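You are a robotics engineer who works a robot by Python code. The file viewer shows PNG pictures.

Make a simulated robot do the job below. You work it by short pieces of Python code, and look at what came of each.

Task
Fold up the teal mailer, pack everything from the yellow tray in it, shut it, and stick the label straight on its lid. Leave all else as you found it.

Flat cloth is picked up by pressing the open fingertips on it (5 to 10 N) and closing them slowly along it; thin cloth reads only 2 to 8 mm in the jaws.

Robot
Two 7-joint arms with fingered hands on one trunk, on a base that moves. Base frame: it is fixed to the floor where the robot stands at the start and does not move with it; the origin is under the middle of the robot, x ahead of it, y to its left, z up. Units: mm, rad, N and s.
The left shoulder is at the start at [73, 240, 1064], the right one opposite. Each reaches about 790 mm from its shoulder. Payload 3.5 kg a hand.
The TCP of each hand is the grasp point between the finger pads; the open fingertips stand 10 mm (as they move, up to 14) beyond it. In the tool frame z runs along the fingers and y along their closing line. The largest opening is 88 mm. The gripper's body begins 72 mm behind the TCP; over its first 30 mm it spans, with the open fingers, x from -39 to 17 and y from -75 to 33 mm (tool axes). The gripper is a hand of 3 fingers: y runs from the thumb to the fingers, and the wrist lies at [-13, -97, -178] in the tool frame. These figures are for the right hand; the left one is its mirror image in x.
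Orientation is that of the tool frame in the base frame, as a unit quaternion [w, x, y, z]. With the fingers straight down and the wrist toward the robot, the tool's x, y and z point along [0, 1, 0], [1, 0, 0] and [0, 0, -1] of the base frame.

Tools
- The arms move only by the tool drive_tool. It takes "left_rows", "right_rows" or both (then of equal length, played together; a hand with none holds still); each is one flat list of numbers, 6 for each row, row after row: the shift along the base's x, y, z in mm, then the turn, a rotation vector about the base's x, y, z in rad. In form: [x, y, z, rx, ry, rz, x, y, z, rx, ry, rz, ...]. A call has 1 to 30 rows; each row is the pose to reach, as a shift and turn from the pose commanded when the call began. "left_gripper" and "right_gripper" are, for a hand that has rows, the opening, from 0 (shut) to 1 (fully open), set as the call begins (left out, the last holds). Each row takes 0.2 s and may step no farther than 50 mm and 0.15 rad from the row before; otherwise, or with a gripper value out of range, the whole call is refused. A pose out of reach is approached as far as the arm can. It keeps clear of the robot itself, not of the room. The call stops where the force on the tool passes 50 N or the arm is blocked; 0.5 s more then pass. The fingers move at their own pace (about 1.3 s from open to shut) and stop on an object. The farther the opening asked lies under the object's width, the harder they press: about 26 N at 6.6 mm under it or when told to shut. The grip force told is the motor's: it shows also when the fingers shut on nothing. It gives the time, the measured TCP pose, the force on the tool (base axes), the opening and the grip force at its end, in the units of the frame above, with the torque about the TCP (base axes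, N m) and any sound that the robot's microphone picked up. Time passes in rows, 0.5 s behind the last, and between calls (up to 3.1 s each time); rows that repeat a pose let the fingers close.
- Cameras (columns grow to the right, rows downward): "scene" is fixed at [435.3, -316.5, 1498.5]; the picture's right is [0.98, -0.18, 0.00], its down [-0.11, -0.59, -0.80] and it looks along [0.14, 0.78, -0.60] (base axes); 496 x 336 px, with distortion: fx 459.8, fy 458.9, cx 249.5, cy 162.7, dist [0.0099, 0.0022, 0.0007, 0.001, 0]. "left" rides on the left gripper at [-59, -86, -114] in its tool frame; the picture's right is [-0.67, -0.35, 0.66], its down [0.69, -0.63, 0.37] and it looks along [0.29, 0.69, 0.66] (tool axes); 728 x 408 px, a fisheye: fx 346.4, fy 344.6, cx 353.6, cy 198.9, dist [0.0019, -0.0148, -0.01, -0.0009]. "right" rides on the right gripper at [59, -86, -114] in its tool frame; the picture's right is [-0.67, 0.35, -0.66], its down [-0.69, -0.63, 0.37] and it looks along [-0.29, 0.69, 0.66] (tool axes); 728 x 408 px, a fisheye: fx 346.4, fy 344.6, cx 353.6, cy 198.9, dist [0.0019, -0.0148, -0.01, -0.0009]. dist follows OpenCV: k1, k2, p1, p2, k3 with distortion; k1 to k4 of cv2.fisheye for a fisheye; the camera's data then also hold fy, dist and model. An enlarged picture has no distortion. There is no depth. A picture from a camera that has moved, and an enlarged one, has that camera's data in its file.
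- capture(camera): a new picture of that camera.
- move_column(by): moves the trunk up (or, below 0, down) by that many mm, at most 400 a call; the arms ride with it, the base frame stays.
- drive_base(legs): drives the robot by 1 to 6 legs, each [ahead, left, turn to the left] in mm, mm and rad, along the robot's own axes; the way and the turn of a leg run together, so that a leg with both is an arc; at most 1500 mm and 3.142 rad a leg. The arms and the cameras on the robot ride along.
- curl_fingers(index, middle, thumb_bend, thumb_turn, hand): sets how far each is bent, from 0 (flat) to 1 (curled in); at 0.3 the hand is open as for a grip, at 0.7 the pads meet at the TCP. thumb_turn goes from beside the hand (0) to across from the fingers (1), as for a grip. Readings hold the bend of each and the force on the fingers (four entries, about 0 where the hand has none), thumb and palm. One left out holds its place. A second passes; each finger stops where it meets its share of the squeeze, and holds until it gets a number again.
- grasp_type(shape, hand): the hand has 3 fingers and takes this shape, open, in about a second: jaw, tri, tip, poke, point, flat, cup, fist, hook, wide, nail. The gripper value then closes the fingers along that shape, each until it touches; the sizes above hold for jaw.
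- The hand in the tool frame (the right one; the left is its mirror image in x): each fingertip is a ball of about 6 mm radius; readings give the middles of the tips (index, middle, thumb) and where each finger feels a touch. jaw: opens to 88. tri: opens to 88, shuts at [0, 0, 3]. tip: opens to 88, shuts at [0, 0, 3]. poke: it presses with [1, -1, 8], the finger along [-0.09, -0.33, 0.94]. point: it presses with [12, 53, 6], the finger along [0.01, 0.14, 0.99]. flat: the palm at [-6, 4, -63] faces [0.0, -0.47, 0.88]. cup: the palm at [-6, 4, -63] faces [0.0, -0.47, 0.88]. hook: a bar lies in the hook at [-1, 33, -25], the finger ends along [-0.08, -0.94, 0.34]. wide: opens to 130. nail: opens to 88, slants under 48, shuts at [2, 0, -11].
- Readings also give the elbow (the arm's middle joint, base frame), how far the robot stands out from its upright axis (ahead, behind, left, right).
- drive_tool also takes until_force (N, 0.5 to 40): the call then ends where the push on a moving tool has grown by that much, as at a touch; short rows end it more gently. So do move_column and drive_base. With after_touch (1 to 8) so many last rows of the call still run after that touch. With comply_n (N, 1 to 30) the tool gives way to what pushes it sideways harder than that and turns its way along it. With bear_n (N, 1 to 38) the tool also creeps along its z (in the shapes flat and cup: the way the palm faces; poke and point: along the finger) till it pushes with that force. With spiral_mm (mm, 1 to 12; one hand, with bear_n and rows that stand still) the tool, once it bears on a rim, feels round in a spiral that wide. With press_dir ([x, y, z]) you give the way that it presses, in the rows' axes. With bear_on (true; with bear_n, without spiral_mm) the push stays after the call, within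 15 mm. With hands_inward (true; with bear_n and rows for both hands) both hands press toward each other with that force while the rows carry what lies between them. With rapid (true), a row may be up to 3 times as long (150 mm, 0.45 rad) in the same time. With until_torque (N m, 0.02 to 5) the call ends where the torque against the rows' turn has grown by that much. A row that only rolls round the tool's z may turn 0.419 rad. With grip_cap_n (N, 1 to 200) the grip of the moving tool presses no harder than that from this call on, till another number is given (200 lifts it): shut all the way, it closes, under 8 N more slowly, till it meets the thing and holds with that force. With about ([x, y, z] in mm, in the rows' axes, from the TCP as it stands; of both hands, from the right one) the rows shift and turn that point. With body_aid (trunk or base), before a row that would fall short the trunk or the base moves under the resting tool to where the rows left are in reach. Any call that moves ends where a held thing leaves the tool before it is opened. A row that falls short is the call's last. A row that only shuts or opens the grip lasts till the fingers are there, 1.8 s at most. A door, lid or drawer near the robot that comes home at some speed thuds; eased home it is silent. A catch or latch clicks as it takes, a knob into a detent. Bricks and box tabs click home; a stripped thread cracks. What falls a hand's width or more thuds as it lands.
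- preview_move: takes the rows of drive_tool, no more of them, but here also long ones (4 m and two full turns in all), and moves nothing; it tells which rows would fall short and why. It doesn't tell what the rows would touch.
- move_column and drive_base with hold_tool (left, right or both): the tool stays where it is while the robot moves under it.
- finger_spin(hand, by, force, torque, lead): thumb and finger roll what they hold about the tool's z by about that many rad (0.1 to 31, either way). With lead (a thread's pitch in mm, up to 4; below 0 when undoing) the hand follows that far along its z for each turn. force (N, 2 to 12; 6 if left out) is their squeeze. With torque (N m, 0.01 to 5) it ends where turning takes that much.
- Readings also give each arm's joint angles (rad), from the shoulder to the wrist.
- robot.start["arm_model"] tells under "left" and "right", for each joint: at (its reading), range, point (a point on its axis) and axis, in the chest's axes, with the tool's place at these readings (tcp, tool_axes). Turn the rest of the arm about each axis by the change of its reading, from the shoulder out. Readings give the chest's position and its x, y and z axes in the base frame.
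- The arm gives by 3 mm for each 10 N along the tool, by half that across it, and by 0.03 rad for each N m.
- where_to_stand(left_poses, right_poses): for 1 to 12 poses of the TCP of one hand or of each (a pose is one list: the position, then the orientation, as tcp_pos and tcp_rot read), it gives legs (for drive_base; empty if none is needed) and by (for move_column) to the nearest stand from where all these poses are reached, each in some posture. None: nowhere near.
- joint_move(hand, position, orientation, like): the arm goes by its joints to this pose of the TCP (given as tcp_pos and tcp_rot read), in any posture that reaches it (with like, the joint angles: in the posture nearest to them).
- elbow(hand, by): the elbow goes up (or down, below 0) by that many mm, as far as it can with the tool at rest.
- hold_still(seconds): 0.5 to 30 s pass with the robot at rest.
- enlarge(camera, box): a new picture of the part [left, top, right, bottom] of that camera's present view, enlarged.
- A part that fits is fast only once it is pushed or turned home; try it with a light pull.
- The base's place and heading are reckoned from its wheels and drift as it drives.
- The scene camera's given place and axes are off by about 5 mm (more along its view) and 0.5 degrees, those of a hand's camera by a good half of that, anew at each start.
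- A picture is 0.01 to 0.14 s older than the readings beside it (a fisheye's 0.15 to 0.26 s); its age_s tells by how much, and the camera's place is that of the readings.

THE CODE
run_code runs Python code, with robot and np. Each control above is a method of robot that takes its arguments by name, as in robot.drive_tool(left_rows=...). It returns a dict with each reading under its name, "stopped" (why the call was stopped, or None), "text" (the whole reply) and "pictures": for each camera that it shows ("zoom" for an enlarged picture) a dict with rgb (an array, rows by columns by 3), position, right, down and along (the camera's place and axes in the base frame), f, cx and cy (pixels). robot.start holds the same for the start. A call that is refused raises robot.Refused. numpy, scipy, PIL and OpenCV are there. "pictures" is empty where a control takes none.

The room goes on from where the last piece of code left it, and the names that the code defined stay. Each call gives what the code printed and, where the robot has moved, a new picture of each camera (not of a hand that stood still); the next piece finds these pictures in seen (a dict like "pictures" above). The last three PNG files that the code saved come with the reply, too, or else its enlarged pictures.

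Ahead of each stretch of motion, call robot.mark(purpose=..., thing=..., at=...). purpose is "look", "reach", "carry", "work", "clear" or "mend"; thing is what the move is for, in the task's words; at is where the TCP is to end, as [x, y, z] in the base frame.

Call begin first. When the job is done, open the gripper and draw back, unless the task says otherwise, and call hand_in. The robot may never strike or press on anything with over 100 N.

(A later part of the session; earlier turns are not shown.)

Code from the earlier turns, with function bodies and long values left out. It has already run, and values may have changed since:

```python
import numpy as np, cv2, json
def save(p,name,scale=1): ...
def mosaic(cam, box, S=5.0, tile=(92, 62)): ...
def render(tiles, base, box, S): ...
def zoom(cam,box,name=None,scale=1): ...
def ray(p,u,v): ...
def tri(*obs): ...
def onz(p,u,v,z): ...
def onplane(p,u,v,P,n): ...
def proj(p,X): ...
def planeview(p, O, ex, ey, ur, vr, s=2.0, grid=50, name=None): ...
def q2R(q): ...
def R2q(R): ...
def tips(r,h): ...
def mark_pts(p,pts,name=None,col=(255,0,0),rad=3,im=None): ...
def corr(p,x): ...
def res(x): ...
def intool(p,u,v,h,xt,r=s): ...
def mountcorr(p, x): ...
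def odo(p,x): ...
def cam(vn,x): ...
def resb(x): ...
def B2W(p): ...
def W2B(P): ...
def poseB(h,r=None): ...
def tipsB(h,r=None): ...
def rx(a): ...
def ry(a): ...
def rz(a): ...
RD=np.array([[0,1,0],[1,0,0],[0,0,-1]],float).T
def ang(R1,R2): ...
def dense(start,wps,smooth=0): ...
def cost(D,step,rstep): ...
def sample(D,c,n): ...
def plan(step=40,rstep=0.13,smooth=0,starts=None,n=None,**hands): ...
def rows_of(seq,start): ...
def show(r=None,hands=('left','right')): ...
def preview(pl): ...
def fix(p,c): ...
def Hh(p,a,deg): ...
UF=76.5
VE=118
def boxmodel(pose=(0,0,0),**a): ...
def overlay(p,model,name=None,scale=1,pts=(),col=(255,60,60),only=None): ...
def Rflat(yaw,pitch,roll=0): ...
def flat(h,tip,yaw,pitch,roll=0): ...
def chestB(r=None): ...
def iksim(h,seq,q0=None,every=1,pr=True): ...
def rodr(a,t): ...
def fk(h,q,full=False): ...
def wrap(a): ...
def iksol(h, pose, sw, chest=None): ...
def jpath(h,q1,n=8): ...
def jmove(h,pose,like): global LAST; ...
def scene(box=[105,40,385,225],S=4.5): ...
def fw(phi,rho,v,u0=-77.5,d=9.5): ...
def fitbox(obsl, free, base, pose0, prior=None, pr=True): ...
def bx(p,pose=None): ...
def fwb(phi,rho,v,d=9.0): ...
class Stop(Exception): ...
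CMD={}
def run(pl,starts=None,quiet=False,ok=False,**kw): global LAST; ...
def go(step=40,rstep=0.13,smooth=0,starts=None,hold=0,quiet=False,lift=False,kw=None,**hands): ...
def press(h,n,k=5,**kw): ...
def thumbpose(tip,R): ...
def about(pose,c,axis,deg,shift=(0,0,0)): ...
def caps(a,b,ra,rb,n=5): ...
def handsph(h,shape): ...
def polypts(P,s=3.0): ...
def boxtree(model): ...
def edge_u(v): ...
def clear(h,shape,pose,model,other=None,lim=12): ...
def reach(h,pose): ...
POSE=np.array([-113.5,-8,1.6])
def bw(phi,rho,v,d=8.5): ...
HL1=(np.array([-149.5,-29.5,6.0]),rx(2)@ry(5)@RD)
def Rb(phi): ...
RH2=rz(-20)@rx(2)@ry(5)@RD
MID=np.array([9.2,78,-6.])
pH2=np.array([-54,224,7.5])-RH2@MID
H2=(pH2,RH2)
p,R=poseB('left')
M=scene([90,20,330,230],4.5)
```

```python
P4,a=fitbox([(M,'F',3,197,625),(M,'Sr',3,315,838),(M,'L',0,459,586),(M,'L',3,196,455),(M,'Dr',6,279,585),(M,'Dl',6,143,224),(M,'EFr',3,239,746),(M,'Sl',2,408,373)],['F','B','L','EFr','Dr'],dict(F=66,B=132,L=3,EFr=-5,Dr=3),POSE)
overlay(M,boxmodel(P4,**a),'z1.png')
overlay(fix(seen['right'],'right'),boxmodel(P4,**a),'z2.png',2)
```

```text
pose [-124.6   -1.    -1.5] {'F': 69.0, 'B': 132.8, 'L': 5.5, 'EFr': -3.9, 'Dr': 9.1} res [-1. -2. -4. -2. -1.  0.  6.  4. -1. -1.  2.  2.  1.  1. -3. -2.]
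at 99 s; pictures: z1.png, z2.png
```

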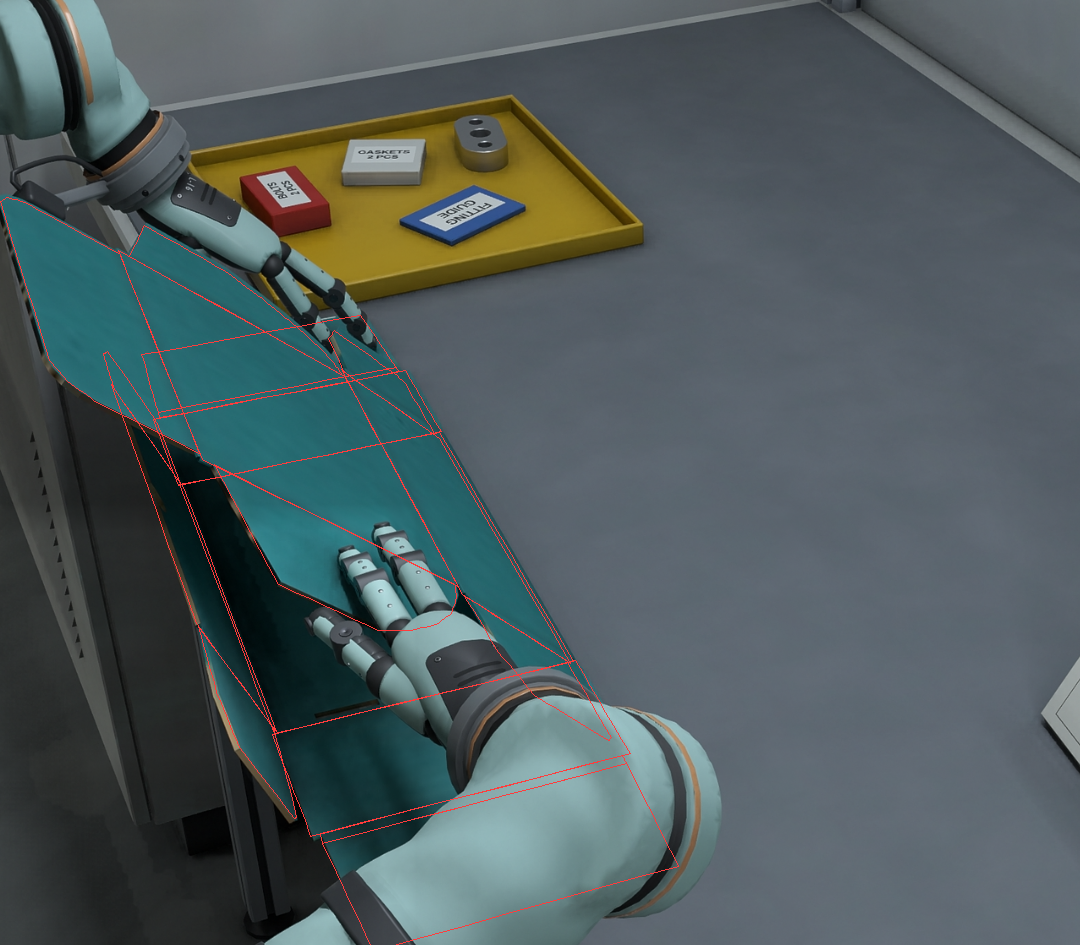

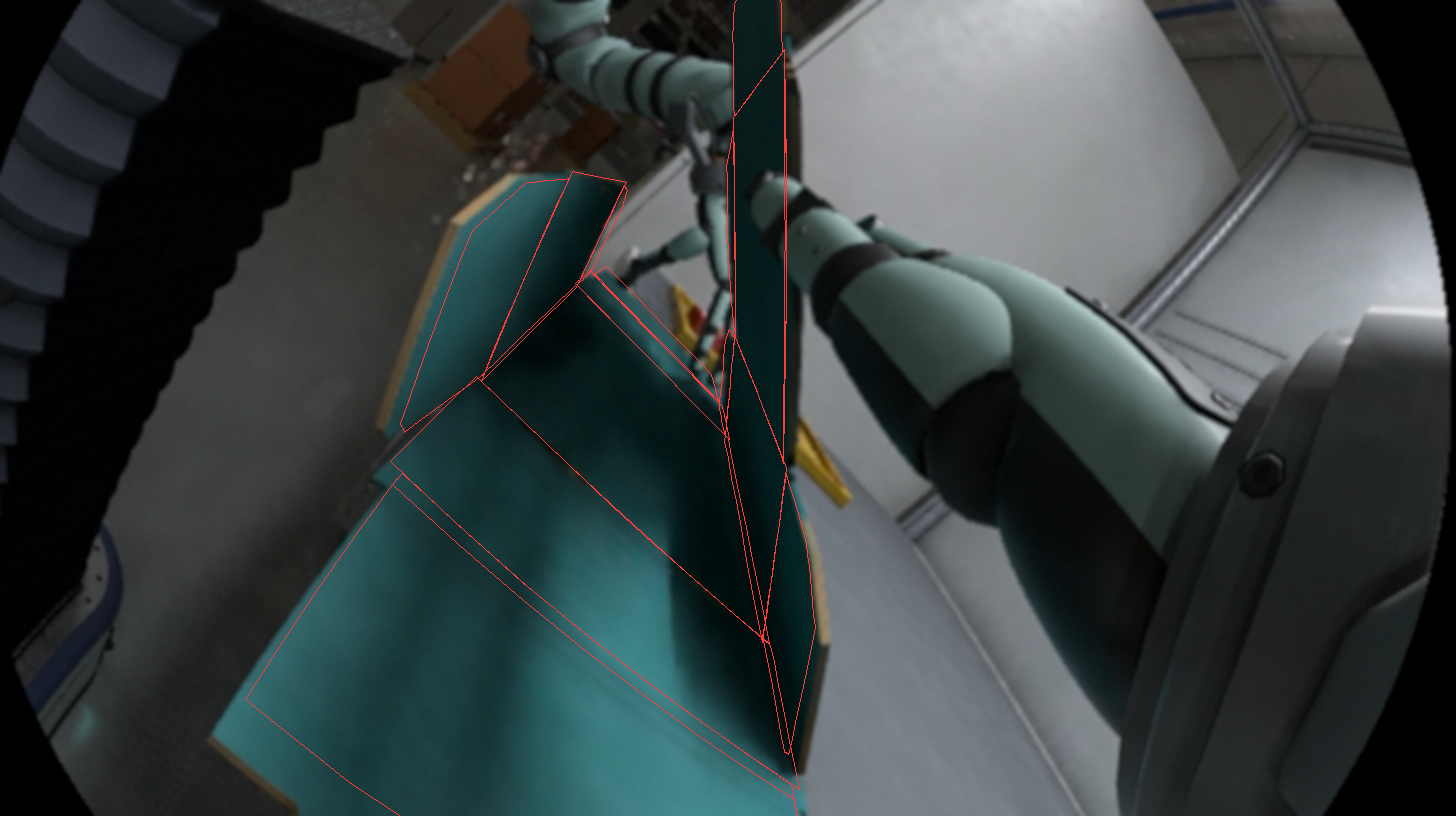

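```python
Rc=fix(seen['right'],'right')
ob=[(M,'F',3,197,625),(M,'Sr',3,315,838),(M,'L',0,459,586),(M,'L',3,196,455),(M,'Dr',6,279,585),(M,'Dl',6,143,224),(M,'EFr',3,239,746),(M,'Sl',2,408,373)]
ob+=[(Rc,n,i,u/2,v/2) for n,i,u,v in [('Ir',3,209,739),('Sr',3,372,479),('EBr',2,803,765),('EBr',3,824,643),('EFr',3,460,223),('EFr',2,388,427),('L',0,790,468)]]
P4,a=fitbox(ob,['F','B','L','EFr','Dr','tilt','Sr'],dict(F=66,B=132,L=3,EFr=-5,Dr=3,tilt=1,edge=-28),POSE)
overlay(Rc,boxmodel(P4,**a),'z2.png',2)
```

```text
pose [-124.3   -3.2   -1.6] {'F': 70.1, 'B': 131.7, 'L': 6.3, 'EFr': -5.2, 'Dr': 9.0, 'tilt': 0.6, 'edge': -28.0, 'Sr': -3.8} res [ 1.  1. -2. 10.  1. -0.  7.  5.  0.  0.  3.  2. -1.  6. -1. -2.  5. -3.  1. -0. -6. -4. -2. -7.  2.  4.  1. -1. -1. -3.]
at 99 s; pictures: z2.png
```

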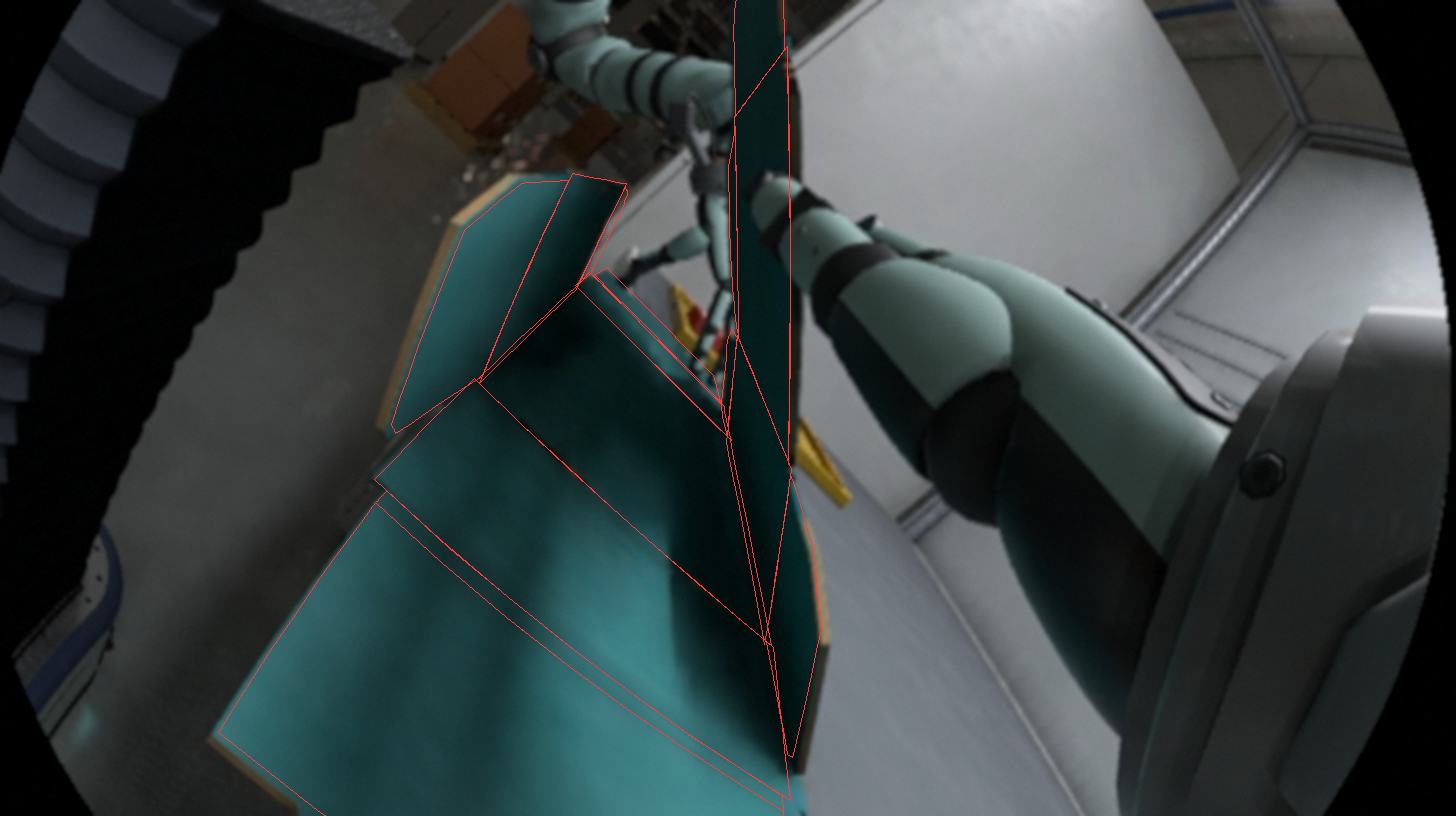

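```python
POSE=np.array([-124.3,-3.2,-1.6])
def Rb2(phi): return flat('right',bw(phi,146,-134),90,8+(phi-130)*0.15)
robot.mark(purpose='work',thing='back wall of the teal mailer',at=B2W(Rb2(146)[0]).round().tolist())
go(step=10,right=[Rb2(a) for a in (138,142,146)],starts={'right':CMD['right']},hold=3)
M=scene([90,20,330,230],4.5);overlay(M,boxmodel(POSE,F=68,B=141,L=8,Dr=10),'z1.png')
```

```text
t 100.9 stopped None [('left_mean force', [-0.65, -0.57, 14.86]), ('right_mean force', [1.64, -0.21, 1.29])]
right tcp [-177.8 -205.8   31.8] y [0.   0.85 0.52] z [-0.01  0.52 -0.85] F [ 0.8 -0.8  0.5] w 0.2 ff [2.4, 0.0, 0.1, 0.0, 0.1, 0.0]
   tips [[-187.9, -146.4, 93.5], [-168.8, -138.9, 92.3], [-210.8, -186.3, 91.5]] q [0.269, 0.672, 0.047, 1.833, 2.435, -1.833, -0.579] elbow [-437. -420.   55.]
  >> ['left_mean force: [-0.65, -0.57, 14.86]', 'left_still pressing with: 14', 'left_touch: [[-9.8, 62.4, 0.2], -, [2.4, -41.4, 7.5]]', 'right_mean force: [1.64, -0.21, 1.29]', 'right_touch: [[12.2, 80.6, -17.4], -, -]', "right joints allow a turn about the tool's z of: [2.618, -1.047]"]
at 101 s; pictures: scene, right, z1.png
```

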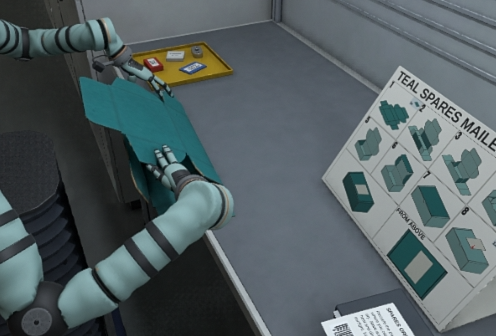

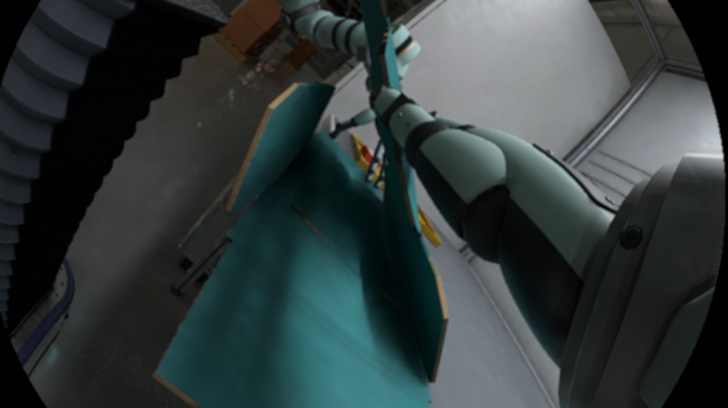

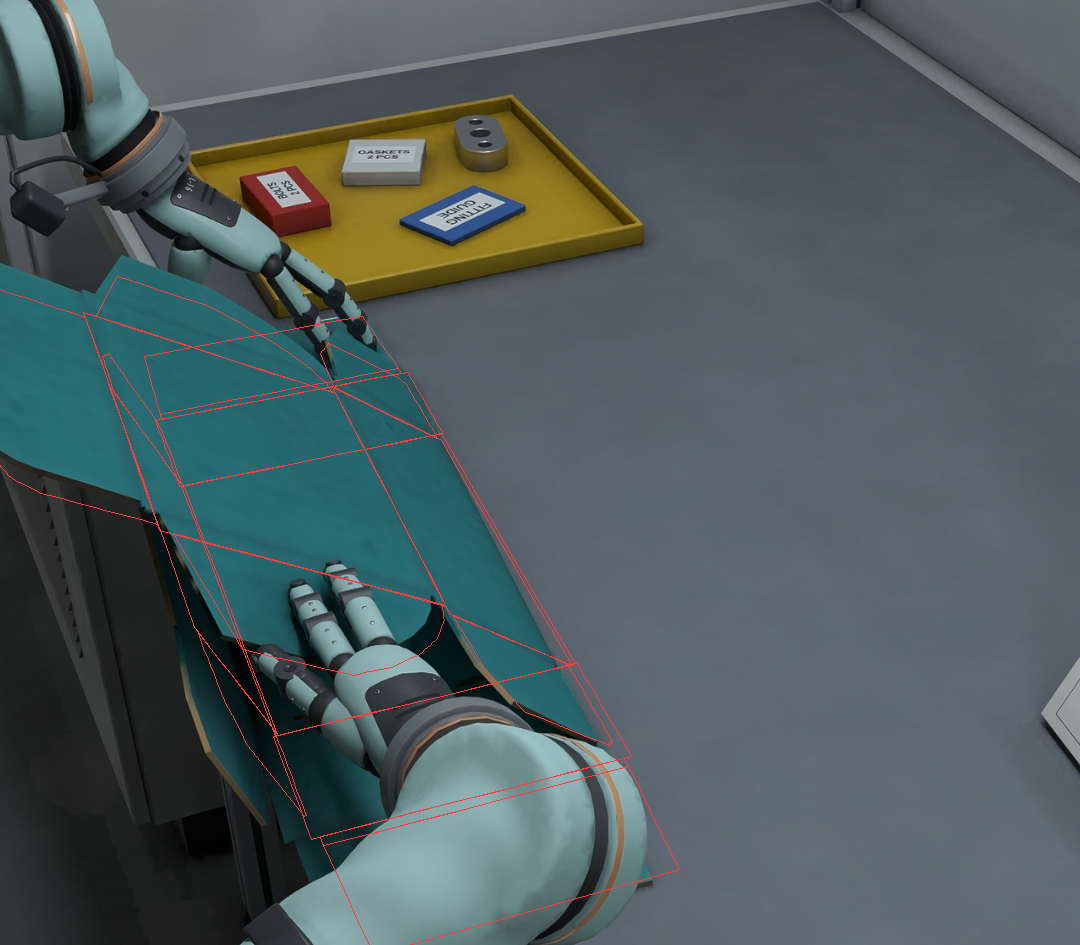

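```python
POSE=np.array([-131,-3,-3.3])
def Rb3(phi): return flat('right',bw(phi,146,-134),np.interp(phi,[50,90,140],[80,88,90]),np.interp(phi,[50,130],[5,8]))
robot.mark(purpose='clear',thing='back wall of the teal mailer',at=B2W(Rb3(52)[0]).round().tolist())
go(step=20,right=[Rb3(a) for a in range(132,51,-10)],starts={'right':CMD['right']})
M=scene([90,10,330,230],4.5);overlay(M,None,'z1.png');Rc=fix(seen['right'],'right')
```

```text
t 103.7 stopped None []
right tcp [  13.3 -205.7   47.8] y [0.14 0.79 0.6 ] z [ 0.09  0.59 -0.8 ] F [-0.5  0.2 -0.1] w 0.2 ff [0.0, 0.0, 0.1, 0.0, 0.1, 0.1]
   tips [[13.8, -152.8, 112.7], [32.3, -146.9, 114.1], [-17.9, -186.0, 107.2]] q [0.817, 0.555, -0.002, 1.007, 2.347, -1.826, -0.805] elbow [-292. -361.  113.]
  >> ['left_still pressing with: 14', 'left_touch: [[-9.5, 61.6, -0.2], -, [3.0, -41.4, 8.8]]', "right joints allow a turn about the tool's z of: [2.967, -0.698]"]
at 104 s; pictures: scene, right, z1.png
```

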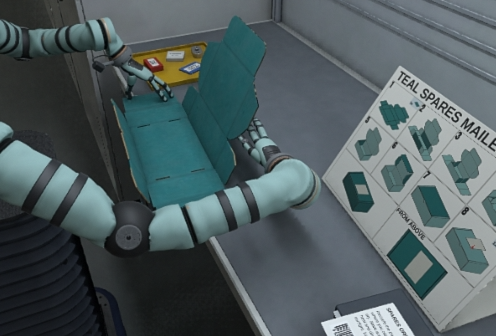

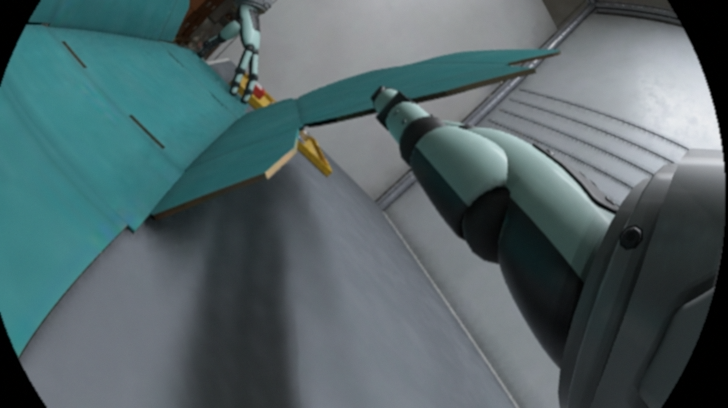

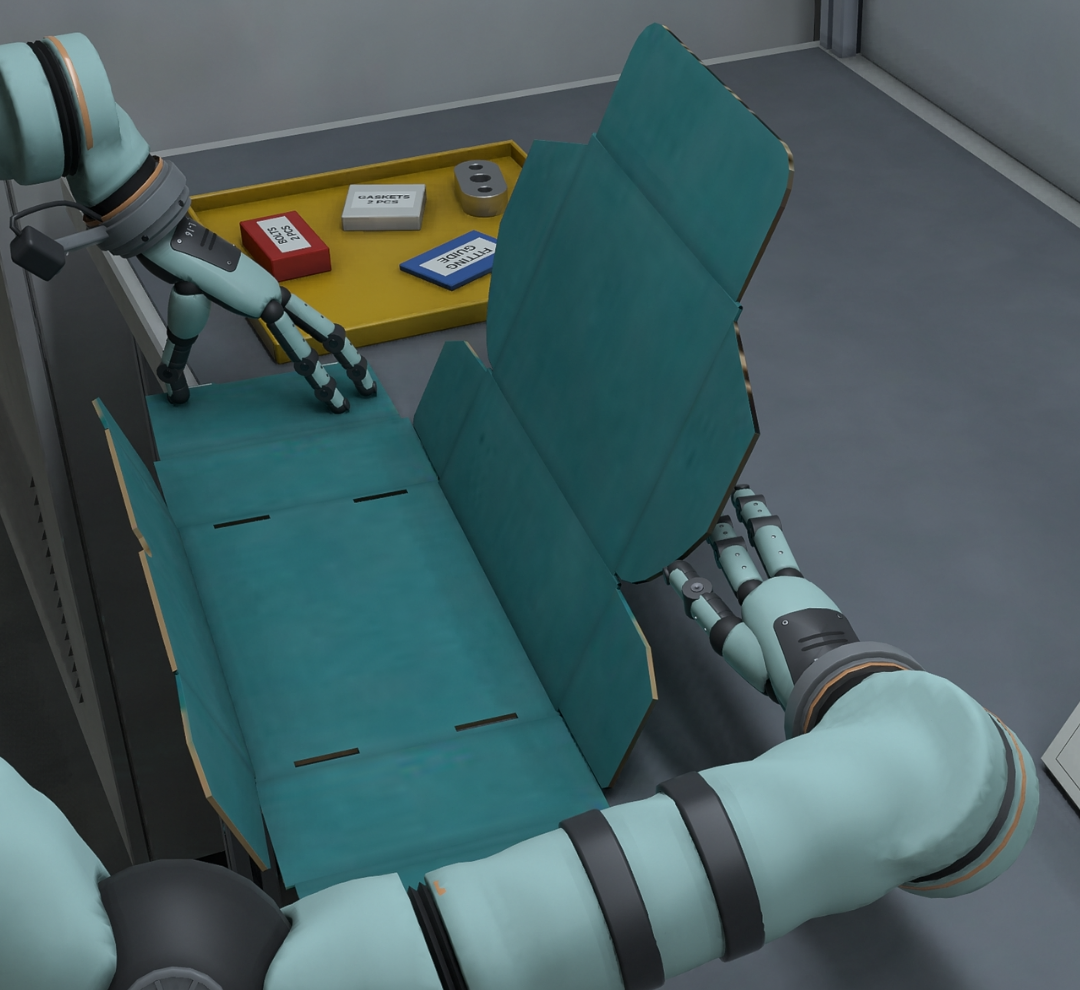

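```python
ob=[(M,'F',3,176,671),(M,'F',2,108,429),(M,'Sr',3,287,888),(M,'base',1,557,710),(M,'base',2,439,478),(M,'L',0,617,580),(M,'L',1,491,370),(M,'L',3,739,303),(M,'L',2,594,135),(M,'Dr',6,755,433),(M,'Dl',6,533,141),(M,'EFr',3,209,795),(M,'EBr',3,655,698),(M,'EBl',3,447,342),(M,'Il',3,147,396)]
POSE,A=fitbox(ob,['F','B','L','EFr','Dr','Dl','EBr','EBl'],dict(F=66,B=62,L=3,EFr=-5,Dr=3),POSE)
LAST=robot.hold_still(seconds=3)
M2=scene([90,10,330,230],4.5)
im=(0.5*M['rgb'].astype(float)+0.5*M2['rgb']).astype(np.uint8);overlay(dict(M,rgb=im),None,'z1.png')
```

```text
pose [-128.9   -0.4   -3.1] {'F': 68.2, 'B': 62.7, 'L': 1.6, 'EFr': -5.7, 'Dr': 4.6, 'Dl': 1.1, 'EBr': -1.1, 'EBl': -1.0} res [-0. -2. -1. -1.  1. -5.  3.  2.  0.  1. -2. -4.  2.  4. -0.  8. -3.  2.  0. -1. -0.  1.  1.  1.  0. -1.  0. -0.  0.  1.]
at 107 s; pictures: scene, z1.png
```

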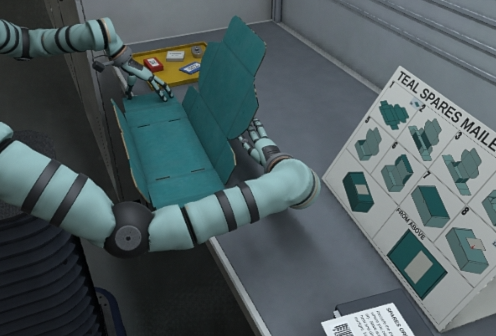

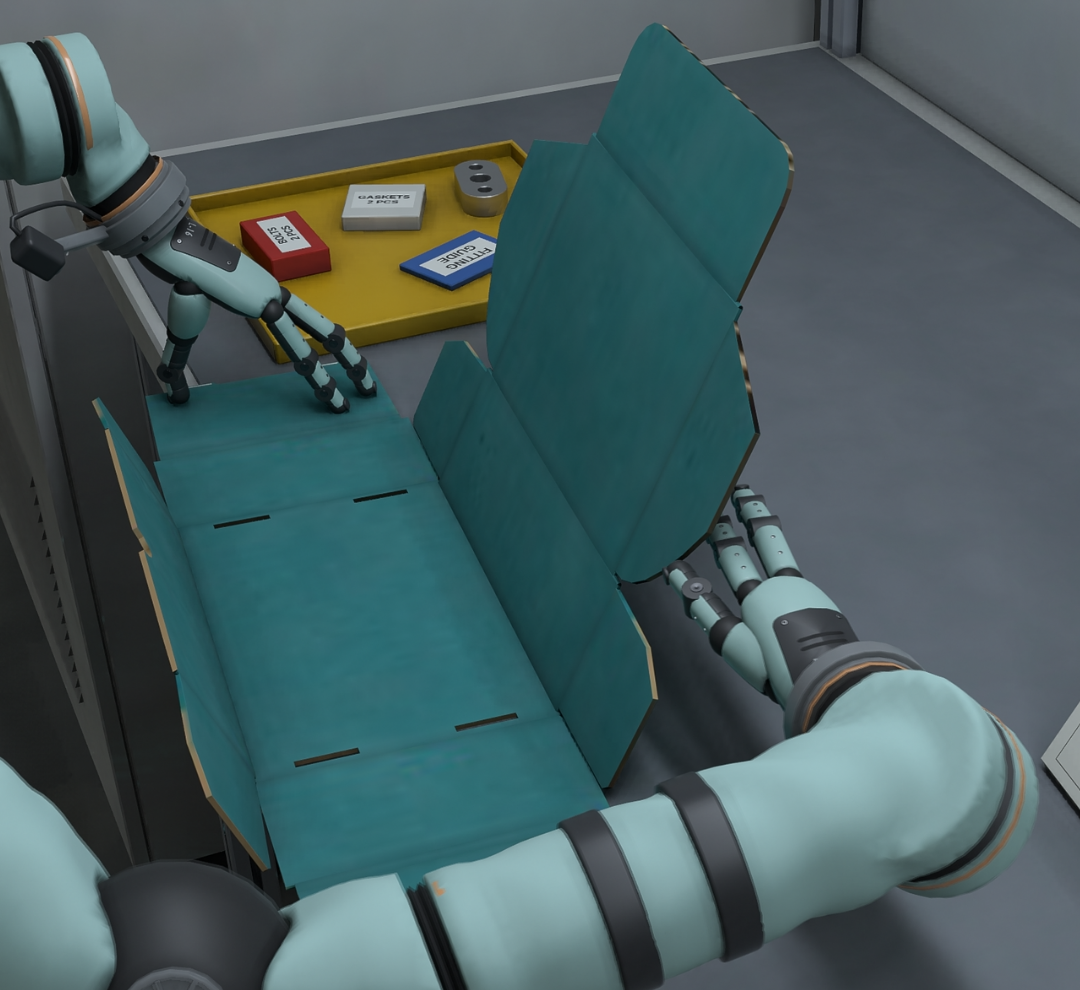

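```python
def earpt(wall,side,theta,eps,s=57,t=22,d=8.0):
    sg=1 if side=='l' else -1;su=1 if wall=='B' else -1;a=np.radians(theta);e=np.radians(eps)
    w=np.array([su*np.cos(a),0,np.sin(a)]);n=np.array([-su*np.sin(a),0,np.cos(a)]);o=np.array([0,sg,0.])
    return bx(np.array([su*UF,sg*VE,-1.5])+t*w+s*(np.cos(e)*o+np.sin(e)*n)+d*(np.sin(e)*o-np.cos(e)*n))
RH3=rz(POSE[2]-8)@rx(2)@ry(5)@RD;H3=(bx((60,32,7.5))-RH3@MID,RH3)
print((H3[0]+np.array([[-6.5,64,-6],MID,[0,-32,3.6]])@RH3.T).round(0))
def Reb(eps):
    th=np.interp(eps,[0,30,90,150],[65,72,66,58])
    return flat('right',earpt('B','r',th,eps,t=np.interp(eps,[0,40],[24,18])),POSE[2]+np.interp(eps,[0,60,150],[92,90,82]),np.interp(eps,[0,90,150],[18,16,20]),75),th
for eps in(-12,0,30,60,90,120,140,155):
    po,th=Reb(eps);T=boxtree(boxmodel(POSE,F=68,B=th,EBr=max(eps,0)));print('B',eps,reach('right',po),clear('right','flat',po,T,('hold',H3),8))
def Ref(eps):
    th=np.interp(eps,[0,30,90,150],[68,78,78,70])
    return flat('right',earpt('F','r',th,eps,t=np.interp(eps,[0,40],[24,19])),POSE[2]+np.interp(eps,[0,60,150],[80,88,98]),np.interp(eps,[0,90,150],[18,16,22]),75),th
for eps in(-20,0,30,60,90,120,140,155):
    po,th=Ref(eps);T=boxtree(boxmodel(POSE,F=th,B=60,EBr=90,EFr=max(eps,-5)));print('F',eps,reach('right',po),clear('right','flat',po,T,('hold',H3),8))
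print(clear('left','hold',H3,boxmodel(POSE,F=80,B=72,EBr=150,EFr=150),None,10))
```

```text
[[ -84.   15.    8.]
 [ -67.   28.    7.]
 [-177.   41.    7.]]
B -12 550 ['idx_tip-EBr -2', 'idx-EBr -3']
B 0 540 ['mid_tip-EBr 2', 'mid-EBr 0', 'idx_tip-EBr 0', 'idx-EBr 0']
B 30 506 ['mid_tip-EBr 3', 'mid-EBr 6', 'idx_tip-EBr -4', 'idx-EBr -4']
B 60 477 ['mid_tip-EBr 2', 'idx_tip-EBr -2', 'idx-EBr 4']
B 90 451 ['mid_tip-EBr 2', 'idx_tip-EBr 6']
B 120 436 ['mid_tip-EBr 2']
B 140 436 ['mid_tip-EBr 2']
B 155 442 ['mid_tip-EBr 3', 'mid-EBr 7']
F -20 336 []
F 0 347 ['mid_tip-EFr 3', 'mid-EFr 2', 'idx_tip-EFr 6', 'idx-EFr 4']
F 30 382 ['mid_tip-EFr 3', 'mid-EFr 6']
F 60 407 ['mid_tip-EFr 3']
F 90 420 ['mid_tip-EFr 3', 'idx_tip-EFr 7']
F 120 413 ['mid_tip-EFr 3', 'idx_tip-EFr 4']
F 140 404 ['mid_tip-EFr 3', 'idx_tip-EFr 3']
F 155 396 ['mid_tip-EFr 3', 'mid-EFr 7', 'idx_tip-EFr 2', 'idx-EFr 6']
['mid_tip-base 1', 'mid_tip-table 5', 'mid-base 8', 'idx_tip-base 2', 'idx_tip-table 6', 'idx-base 8', 'th_tip-base -0', 'th-base 8']
at 107 s; pictures: none, as the robot has not moved
```

```python
def check(h,shape,pl,model,other=None,lim=6,skip=()):
    T=boxtree(model)
    for i,po in enumerate(pl):
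        c=[x for x in clear(h,shape,po,T,other,lim) if not any(s_ in x for s_ in skip)]
        if c or reach(h,po)>598: print(h,i,reach(h,po),c)
st=flat('right',earpt('B','r',63,-10,s=56,t=32,d=11),POSE[2]+90,18,75)
p,R=poseB('left')
hands=dict(left=[(p+[0,-3,14],R),((-138,140,28),rz(6)@R),(H3[0]+[0,18,16],RH3),(H3[0]+[0,0,1.5],RH3)],
  right=[flat('right',(34,-195,108),78,8,10),flat('right',(15,-212,65),83,14,50),(st[0]+[4,-22,6],st[1]),st])
pl=plan(step=28,smooth=12,**hands);m=boxmodel(POSE,**A)
check('right','flat',pl['right'],m);check('left','hold',pl['left'],m,skip=('table','base','-Il'));preview(pl)
```

```text
right 10 555 ['idx_tip-EBr 3']
right 11 545 ['idx_tip-EBr -3', 'idx-EBr -5']
12 rows: every row is in reach
left fingertips at the last pose, as now bent (base frame): [[446.0, 637.0, 863.0], [462.0, 656.0, 866.0], [346.0, 648.0, 867.0]]
right fingertips at the last pose, as now bent (base frame): [[544.0, 457.0, 899.0], [550.0, 461.0, 880.0], [534.0, 426.0, 931.0]]
at 107 s; pictures: scene
```

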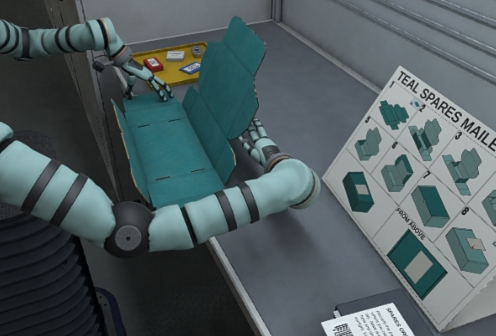

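```python
st=flat('right',earpt('B','r',63,-14,s=56,t=39,d=17),POSE[2]+90,18,85)
hands['right']=[flat('right',(34,-195,108),78,8,10),flat('right',(20,-212,65),83,14,55),(st[0]+[4,-22,6],st[1]),st]
pl=plan(step=28,smooth=12,**hands);check('right','flat',pl['right'],m)
robot.mark(purpose='reach',thing='back right ear of the teal mailer',at=B2W(st[0]).round().tolist())
go(step=28,smooth=12,lift=True,quiet=True,**hands)
press('left',14,4,quiet=True)
def Reb(eps):
    th=np.interp(eps,[0,30,90,150],[65,72,66,58])
    return flat('right',earpt('B','r',th,eps,t=np.interp(eps,[0,40],[27,18])),POSE[2]+np.interp(eps,[0,60,150],[92,90,82]),np.interp(eps,[0,90,150],[18,16,20]),np.interp(eps,[0,90],[85,75]))
robot.mark(purpose='work',thing='back right ear of the teal mailer',at=B2W(Reb(152)[0]).round().tolist())
go(step=11,right=[Reb(e) for e in range(2,153,10)],hold=2);show(hands=['left'])
M=scene([100,60,280,220],6);overlay(M,boxmodel(POSE,F=68,B=58,EBr=150),'z1.png')
```

```text
right 12 553 ['idx-EBr 5']
t 107.6 stopped stopped in row 3 (left hand): the held thing left the tool; the commanded pose is now the measured one []
left tcp [-131.5  235.2   10. ] y [ 0.94 -0.33 -0.09] z [-0.07  0.05 -1.  ] F [-0.6  0.4 -0.1] w 83.6 ff [0.1, 0.1, 0.0, 0.1, 0.0, 0.1]
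   tips [[-76.8, 206.6, 7.3], [-55.0, 217.4, 10.2], [-165.6, 251.1, 11.0]] q [0.459, 0.967, -0.394, 2.227, 1.286, -1.696, 1.066] elbow [-396.  473.  129.]
right tcp [   6.8 -231.5   49.4] y [0.22 0.79 0.57] z [ 0.04  0.58 -0.82] F [0.1 0.2 0. ] w 0.2 ff [0.1, 0.0, 0.0, 0.0, 0.0, 0.0]
   tips [[15.4, -177.7, 113.0], [34.2, -172.5, 112.5], [-17.9, -209.8, 111.1]] q [0.806, 0.616, -0.012, 1.004, 2.388, -1.852, -0.703] elbow [-298. -377.  121.]
  >> ["left joints allow a turn about the tool's z of: [5.061, -0.873]", "right joints allow a turn about the tool's z of: [2.967, -0.524]", 'stopped in row 3 (left hand): the held thing left the tool; the commanded pose is now the measured one']
t 116.5 stopped None [('left_mean force', [-0.18, -0.84, 13.29]), ('right_mean force', [-0.42, -0.04, 0.13])]
right tcp [-156.1 -115.4   43.7] y [ 0.78  0.62 -0.09] z [-0.6   0.69 -0.41] F [-0.4  0.8  0.6] w 80.7 ff [0.0, 0.5, 0.1, 0.1, 0.1, 0.0]
   tips [[-83.0, -74.8, 53.1], [-74.4, -74.4, 34.6], [-103.0, -100.0, 86.5]] q [0.429, 0.559, -0.154, 1.721, 2.218, -1.679, 0.744] elbow [-392. -381.   49.]
  >> ['left_mean force: [-0.18, -0.84, 13.29]', 'left_still pressing with: 14', 'left_touch: [[-7.9, 62.0, 0.3], -, [1.2, -41.7, 9.2]]', 'right_mean force: [-0.42, -0.04, 0.13]', 'right_touch: [-, [-12.3, 95.7, -15.7], -]', "right joints allow a turn about the tool's z of: [2.094, -0.873]"]
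t 116.5 stopped None [('left_mean force', [-0.18, -0.84, 13.29]), ('right_mean force', [-0.42, -0.04, 0.13])]
left tcp [-147.2   32.9    6.1] y [ 0.98 -0.19 -0.08] z [-0.07  0.05 -1.  ] F [-0.2 -0.8 14.4] w 85.2 ff [6.3, 0.2, 0.1, 0.0, 7.3, 0.0]
   tips [[-87.9, 12.9, 4.8], [-68.9, 26.7, 6.8], [-184.5, 43.7, 6.9]] q [0.85, 0.45, -0.887, 2.093, 1.178, -2.238, 1.848] elbow [-287.  317.   88.]
  >> ['left_mean force: [-0.18, -0.84, 13.29]', 'left_still pressing with: 14', 'left_touch: [[-7.9, 62.0, 0.3], -, [1.2, -41.7, 9.2]]', 'right_mean force: [-0.42, -0.04, 0.13]', 'right_touch: [-, [-12.3, 95.7, -15.7], -]', "right joints allow a turn about the tool's z of: [2.094, -0.873]"]
at 116 s; pictures: scene, right, left, z1.png
```

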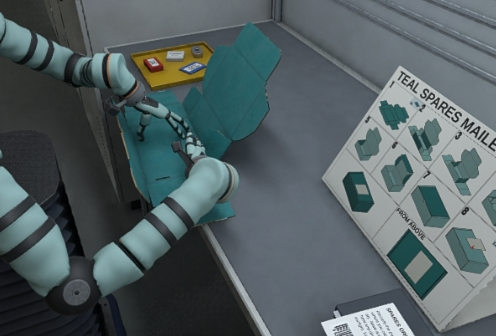

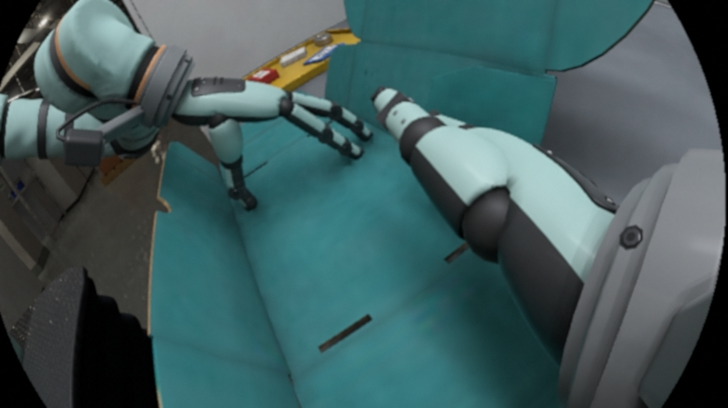

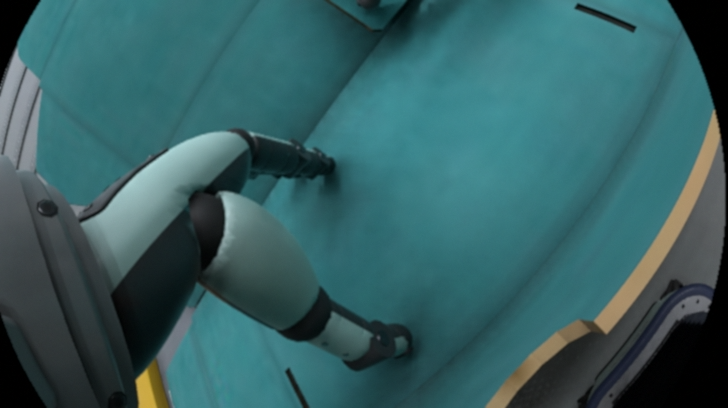

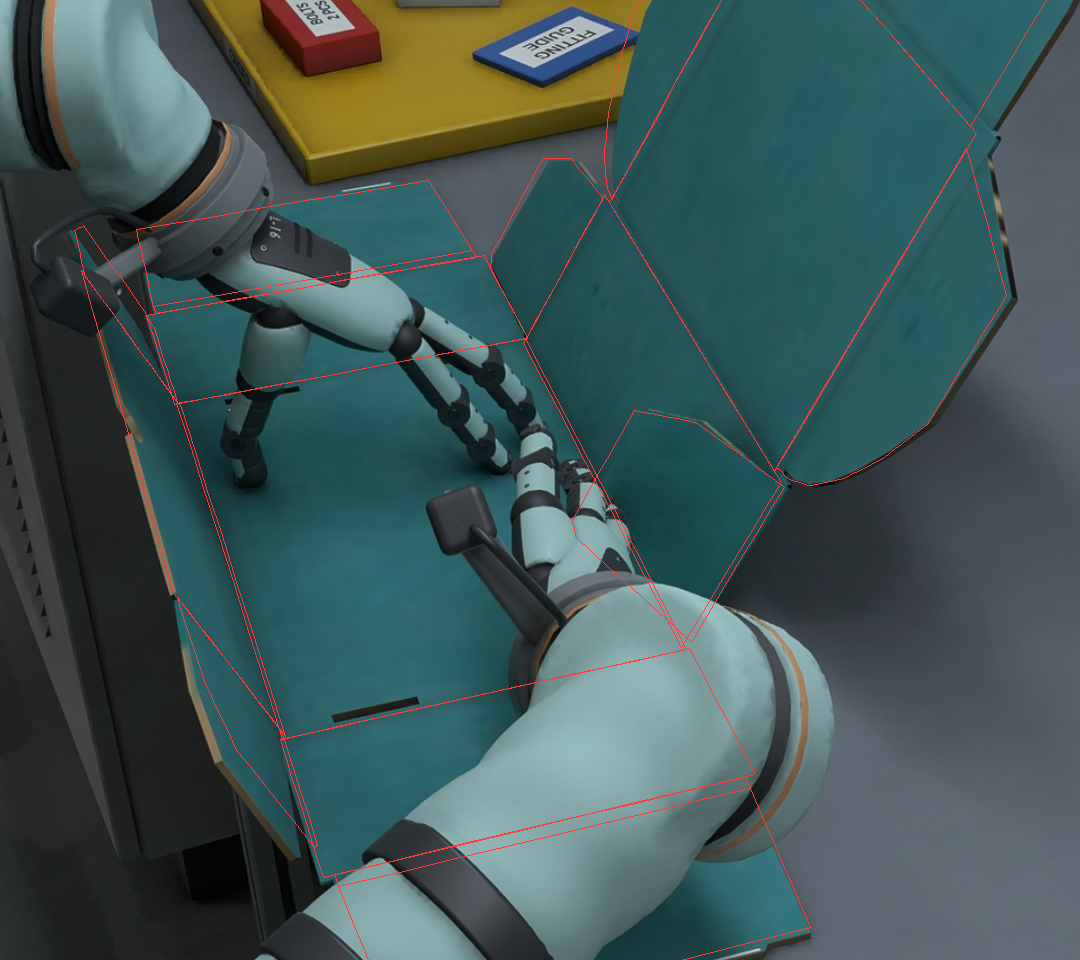

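```python
def Reb2(eps): return flat('right',earpt('B','r',58,eps,t=18),POSE[2]+np.interp(eps,[0,60,150],[92,90,82]),np.interp(eps,[0,90,150],[18,16,20]),75)
mid=flat('right',bx((20,-168,36)),POSE[2]+86,17,75)
robot.mark(purpose='clear',thing='back right ear of the teal mailer',at=B2W(mid[0]).round().tolist())
go(step=16,right=[Reb2(e) for e in range(140,79,-12)]+[mid],starts={'right':CMD['right']})
M=scene([100,60,280,220],6);overlay(M,boxmodel(POSE,F=68,B=58,EBr=90),'z1.png')
overlay(fix(seen['right'],'right'),boxmodel(POSE,F=68,B=58,EBr=90),'z2.png',2,only=['EBr','B','base'])
```

```text
t 118.6 stopped None []
right tcp [-194.8 -217.    44.2] y [ 0.73  0.68 -0.06] z [-0.65  0.66 -0.38] F [0.4 0.1 0.7] w 80.7 ff [0.0, 0.0, 0.0, 0.0, 0.0, 0.0]
   tips [[-124.9, -171.7, 56.1], [-120.9, -169.4, 34.9], [-143.2, -199.9, 88.1]] q [0.295, 0.738, -0.026, 1.669, 2.574, -1.892, 0.63] elbow [-432. -434.   70.]
  >> ['left_still pressing with: 14', 'left_touch: [[-8.2, 61.5, 0.0], -, [1.0, -42.2, 9.2]]', "right joints allow a turn about the tool's z of: [2.094, -0.349]"]
at 119 s; pictures: scene, right, z1.png, z2.png
```

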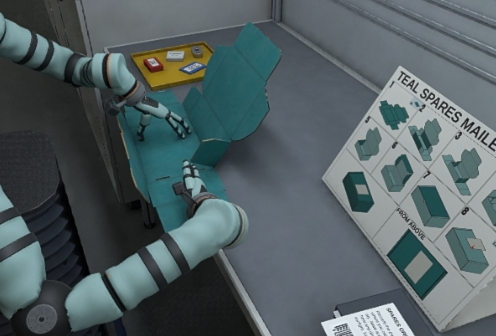

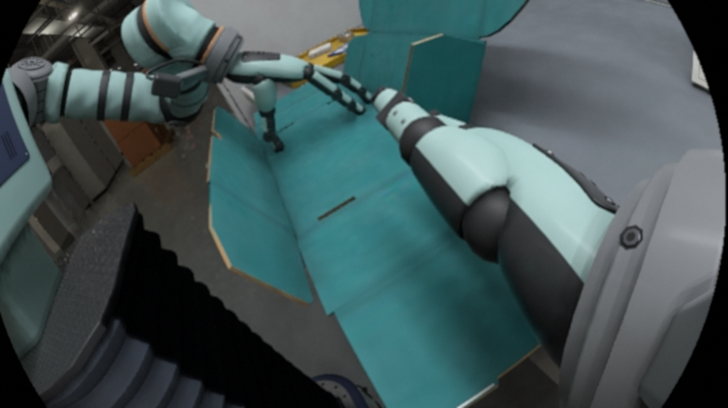

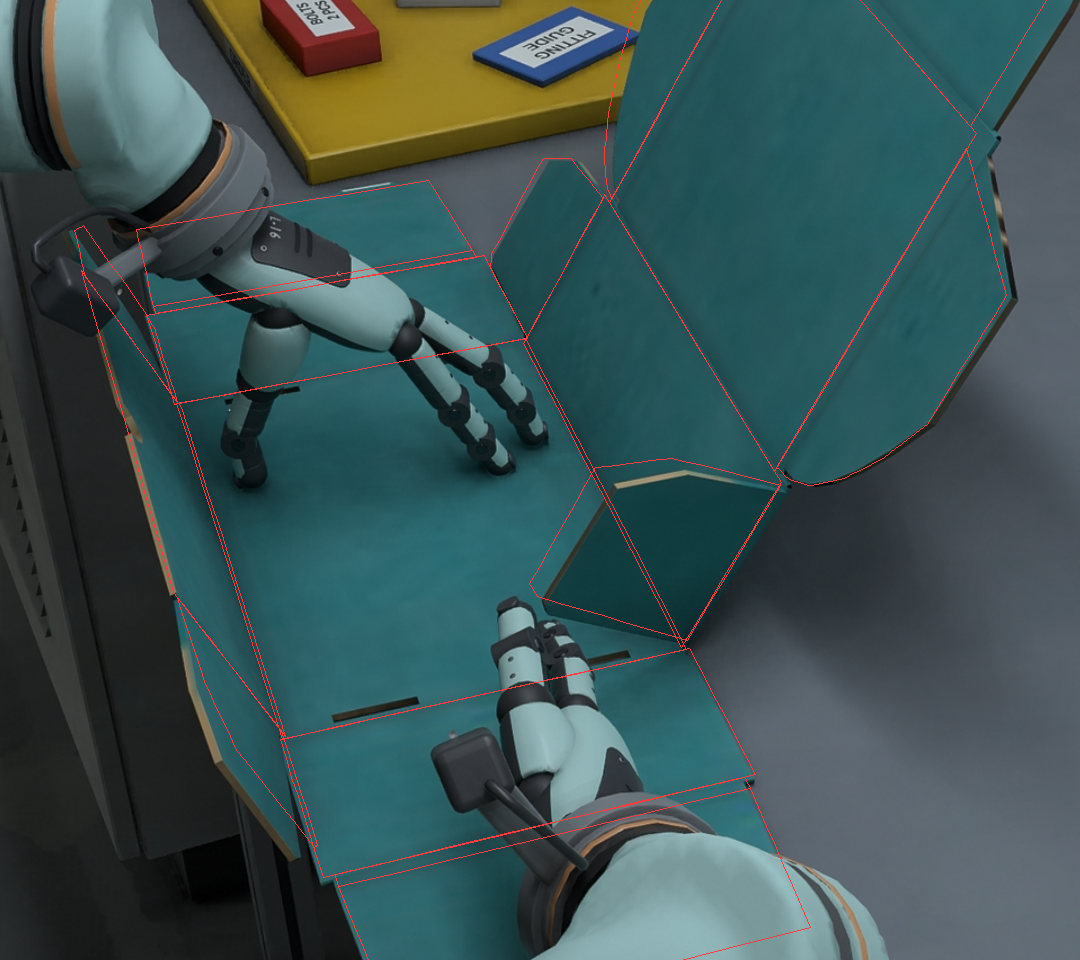

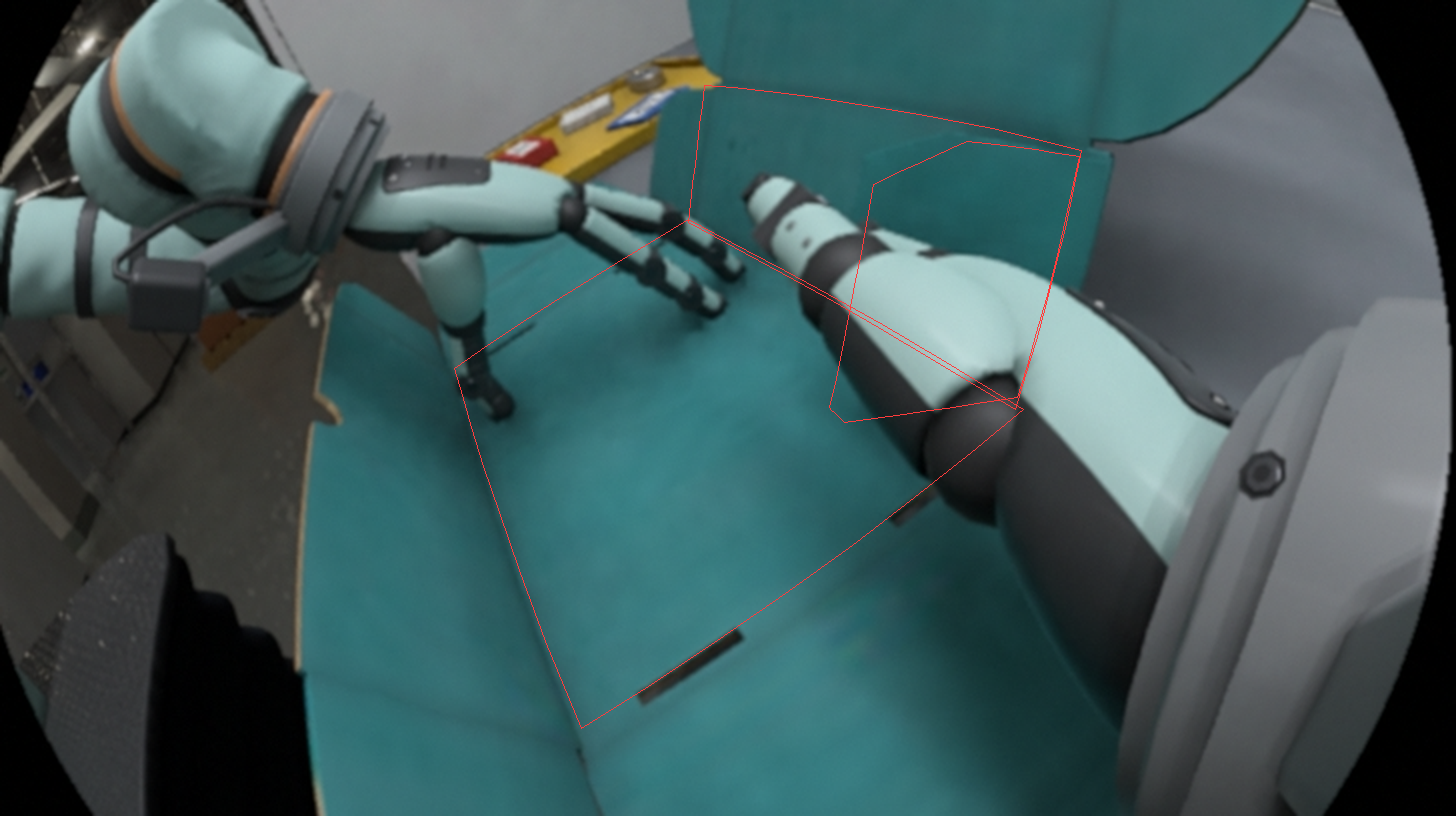

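```python
def hc(h): return fix(robot.capture(camera=h)['pictures'][h],h)
Rc=hc('right')
ob=[(M,'F',3,175,595),(M,'Sr',3,324,880),(M,'Sr',2,754,779),(M,'base',2,526,340),(M,'L',0,786,475),(M,'L',1,615,202),(M,'L',3,995,133),(M,'EBr',3,615,485),(M,'EBr',4,688,472),(M,'EBr',2,544,600),(M,'EFr',3,218,761),(M,'Ir',2,810,933),(Rc,'EBr',3,412,44),(Rc,'EBr',4,442,34),(Rc,'EFr',3,229,267),(Rc,'Sr',3,328,316)]
POSE,A=fitbox(ob,['F','B','L','EFr','EBr'],dict(A,EBr=85),POSE)
overlay(Rc,boxmodel(POSE,**A),'z2.png',2)
```

```text
pose [-129.2   -2.2   -3.2] {'F': 68.5, 'B': 55.8, 'L': 1.0, 'EFr': -6.7, 'Dr': 4.6, 'Dl': 1.1, 'EBr': 80.1, 'EBl': -1.0} res [  0.  -1.  -1.   1.   2.  -1.  -0.   1.  -4.   2.   1.   5.  -4.   9.   2.   0.   1.  -1.   1.  -0.  -1.   5.   2.  -2.  -3.   3.  -2.   3.   5.
  -4.  -0. -11.]
at 119 s; pictures: z2.png
```

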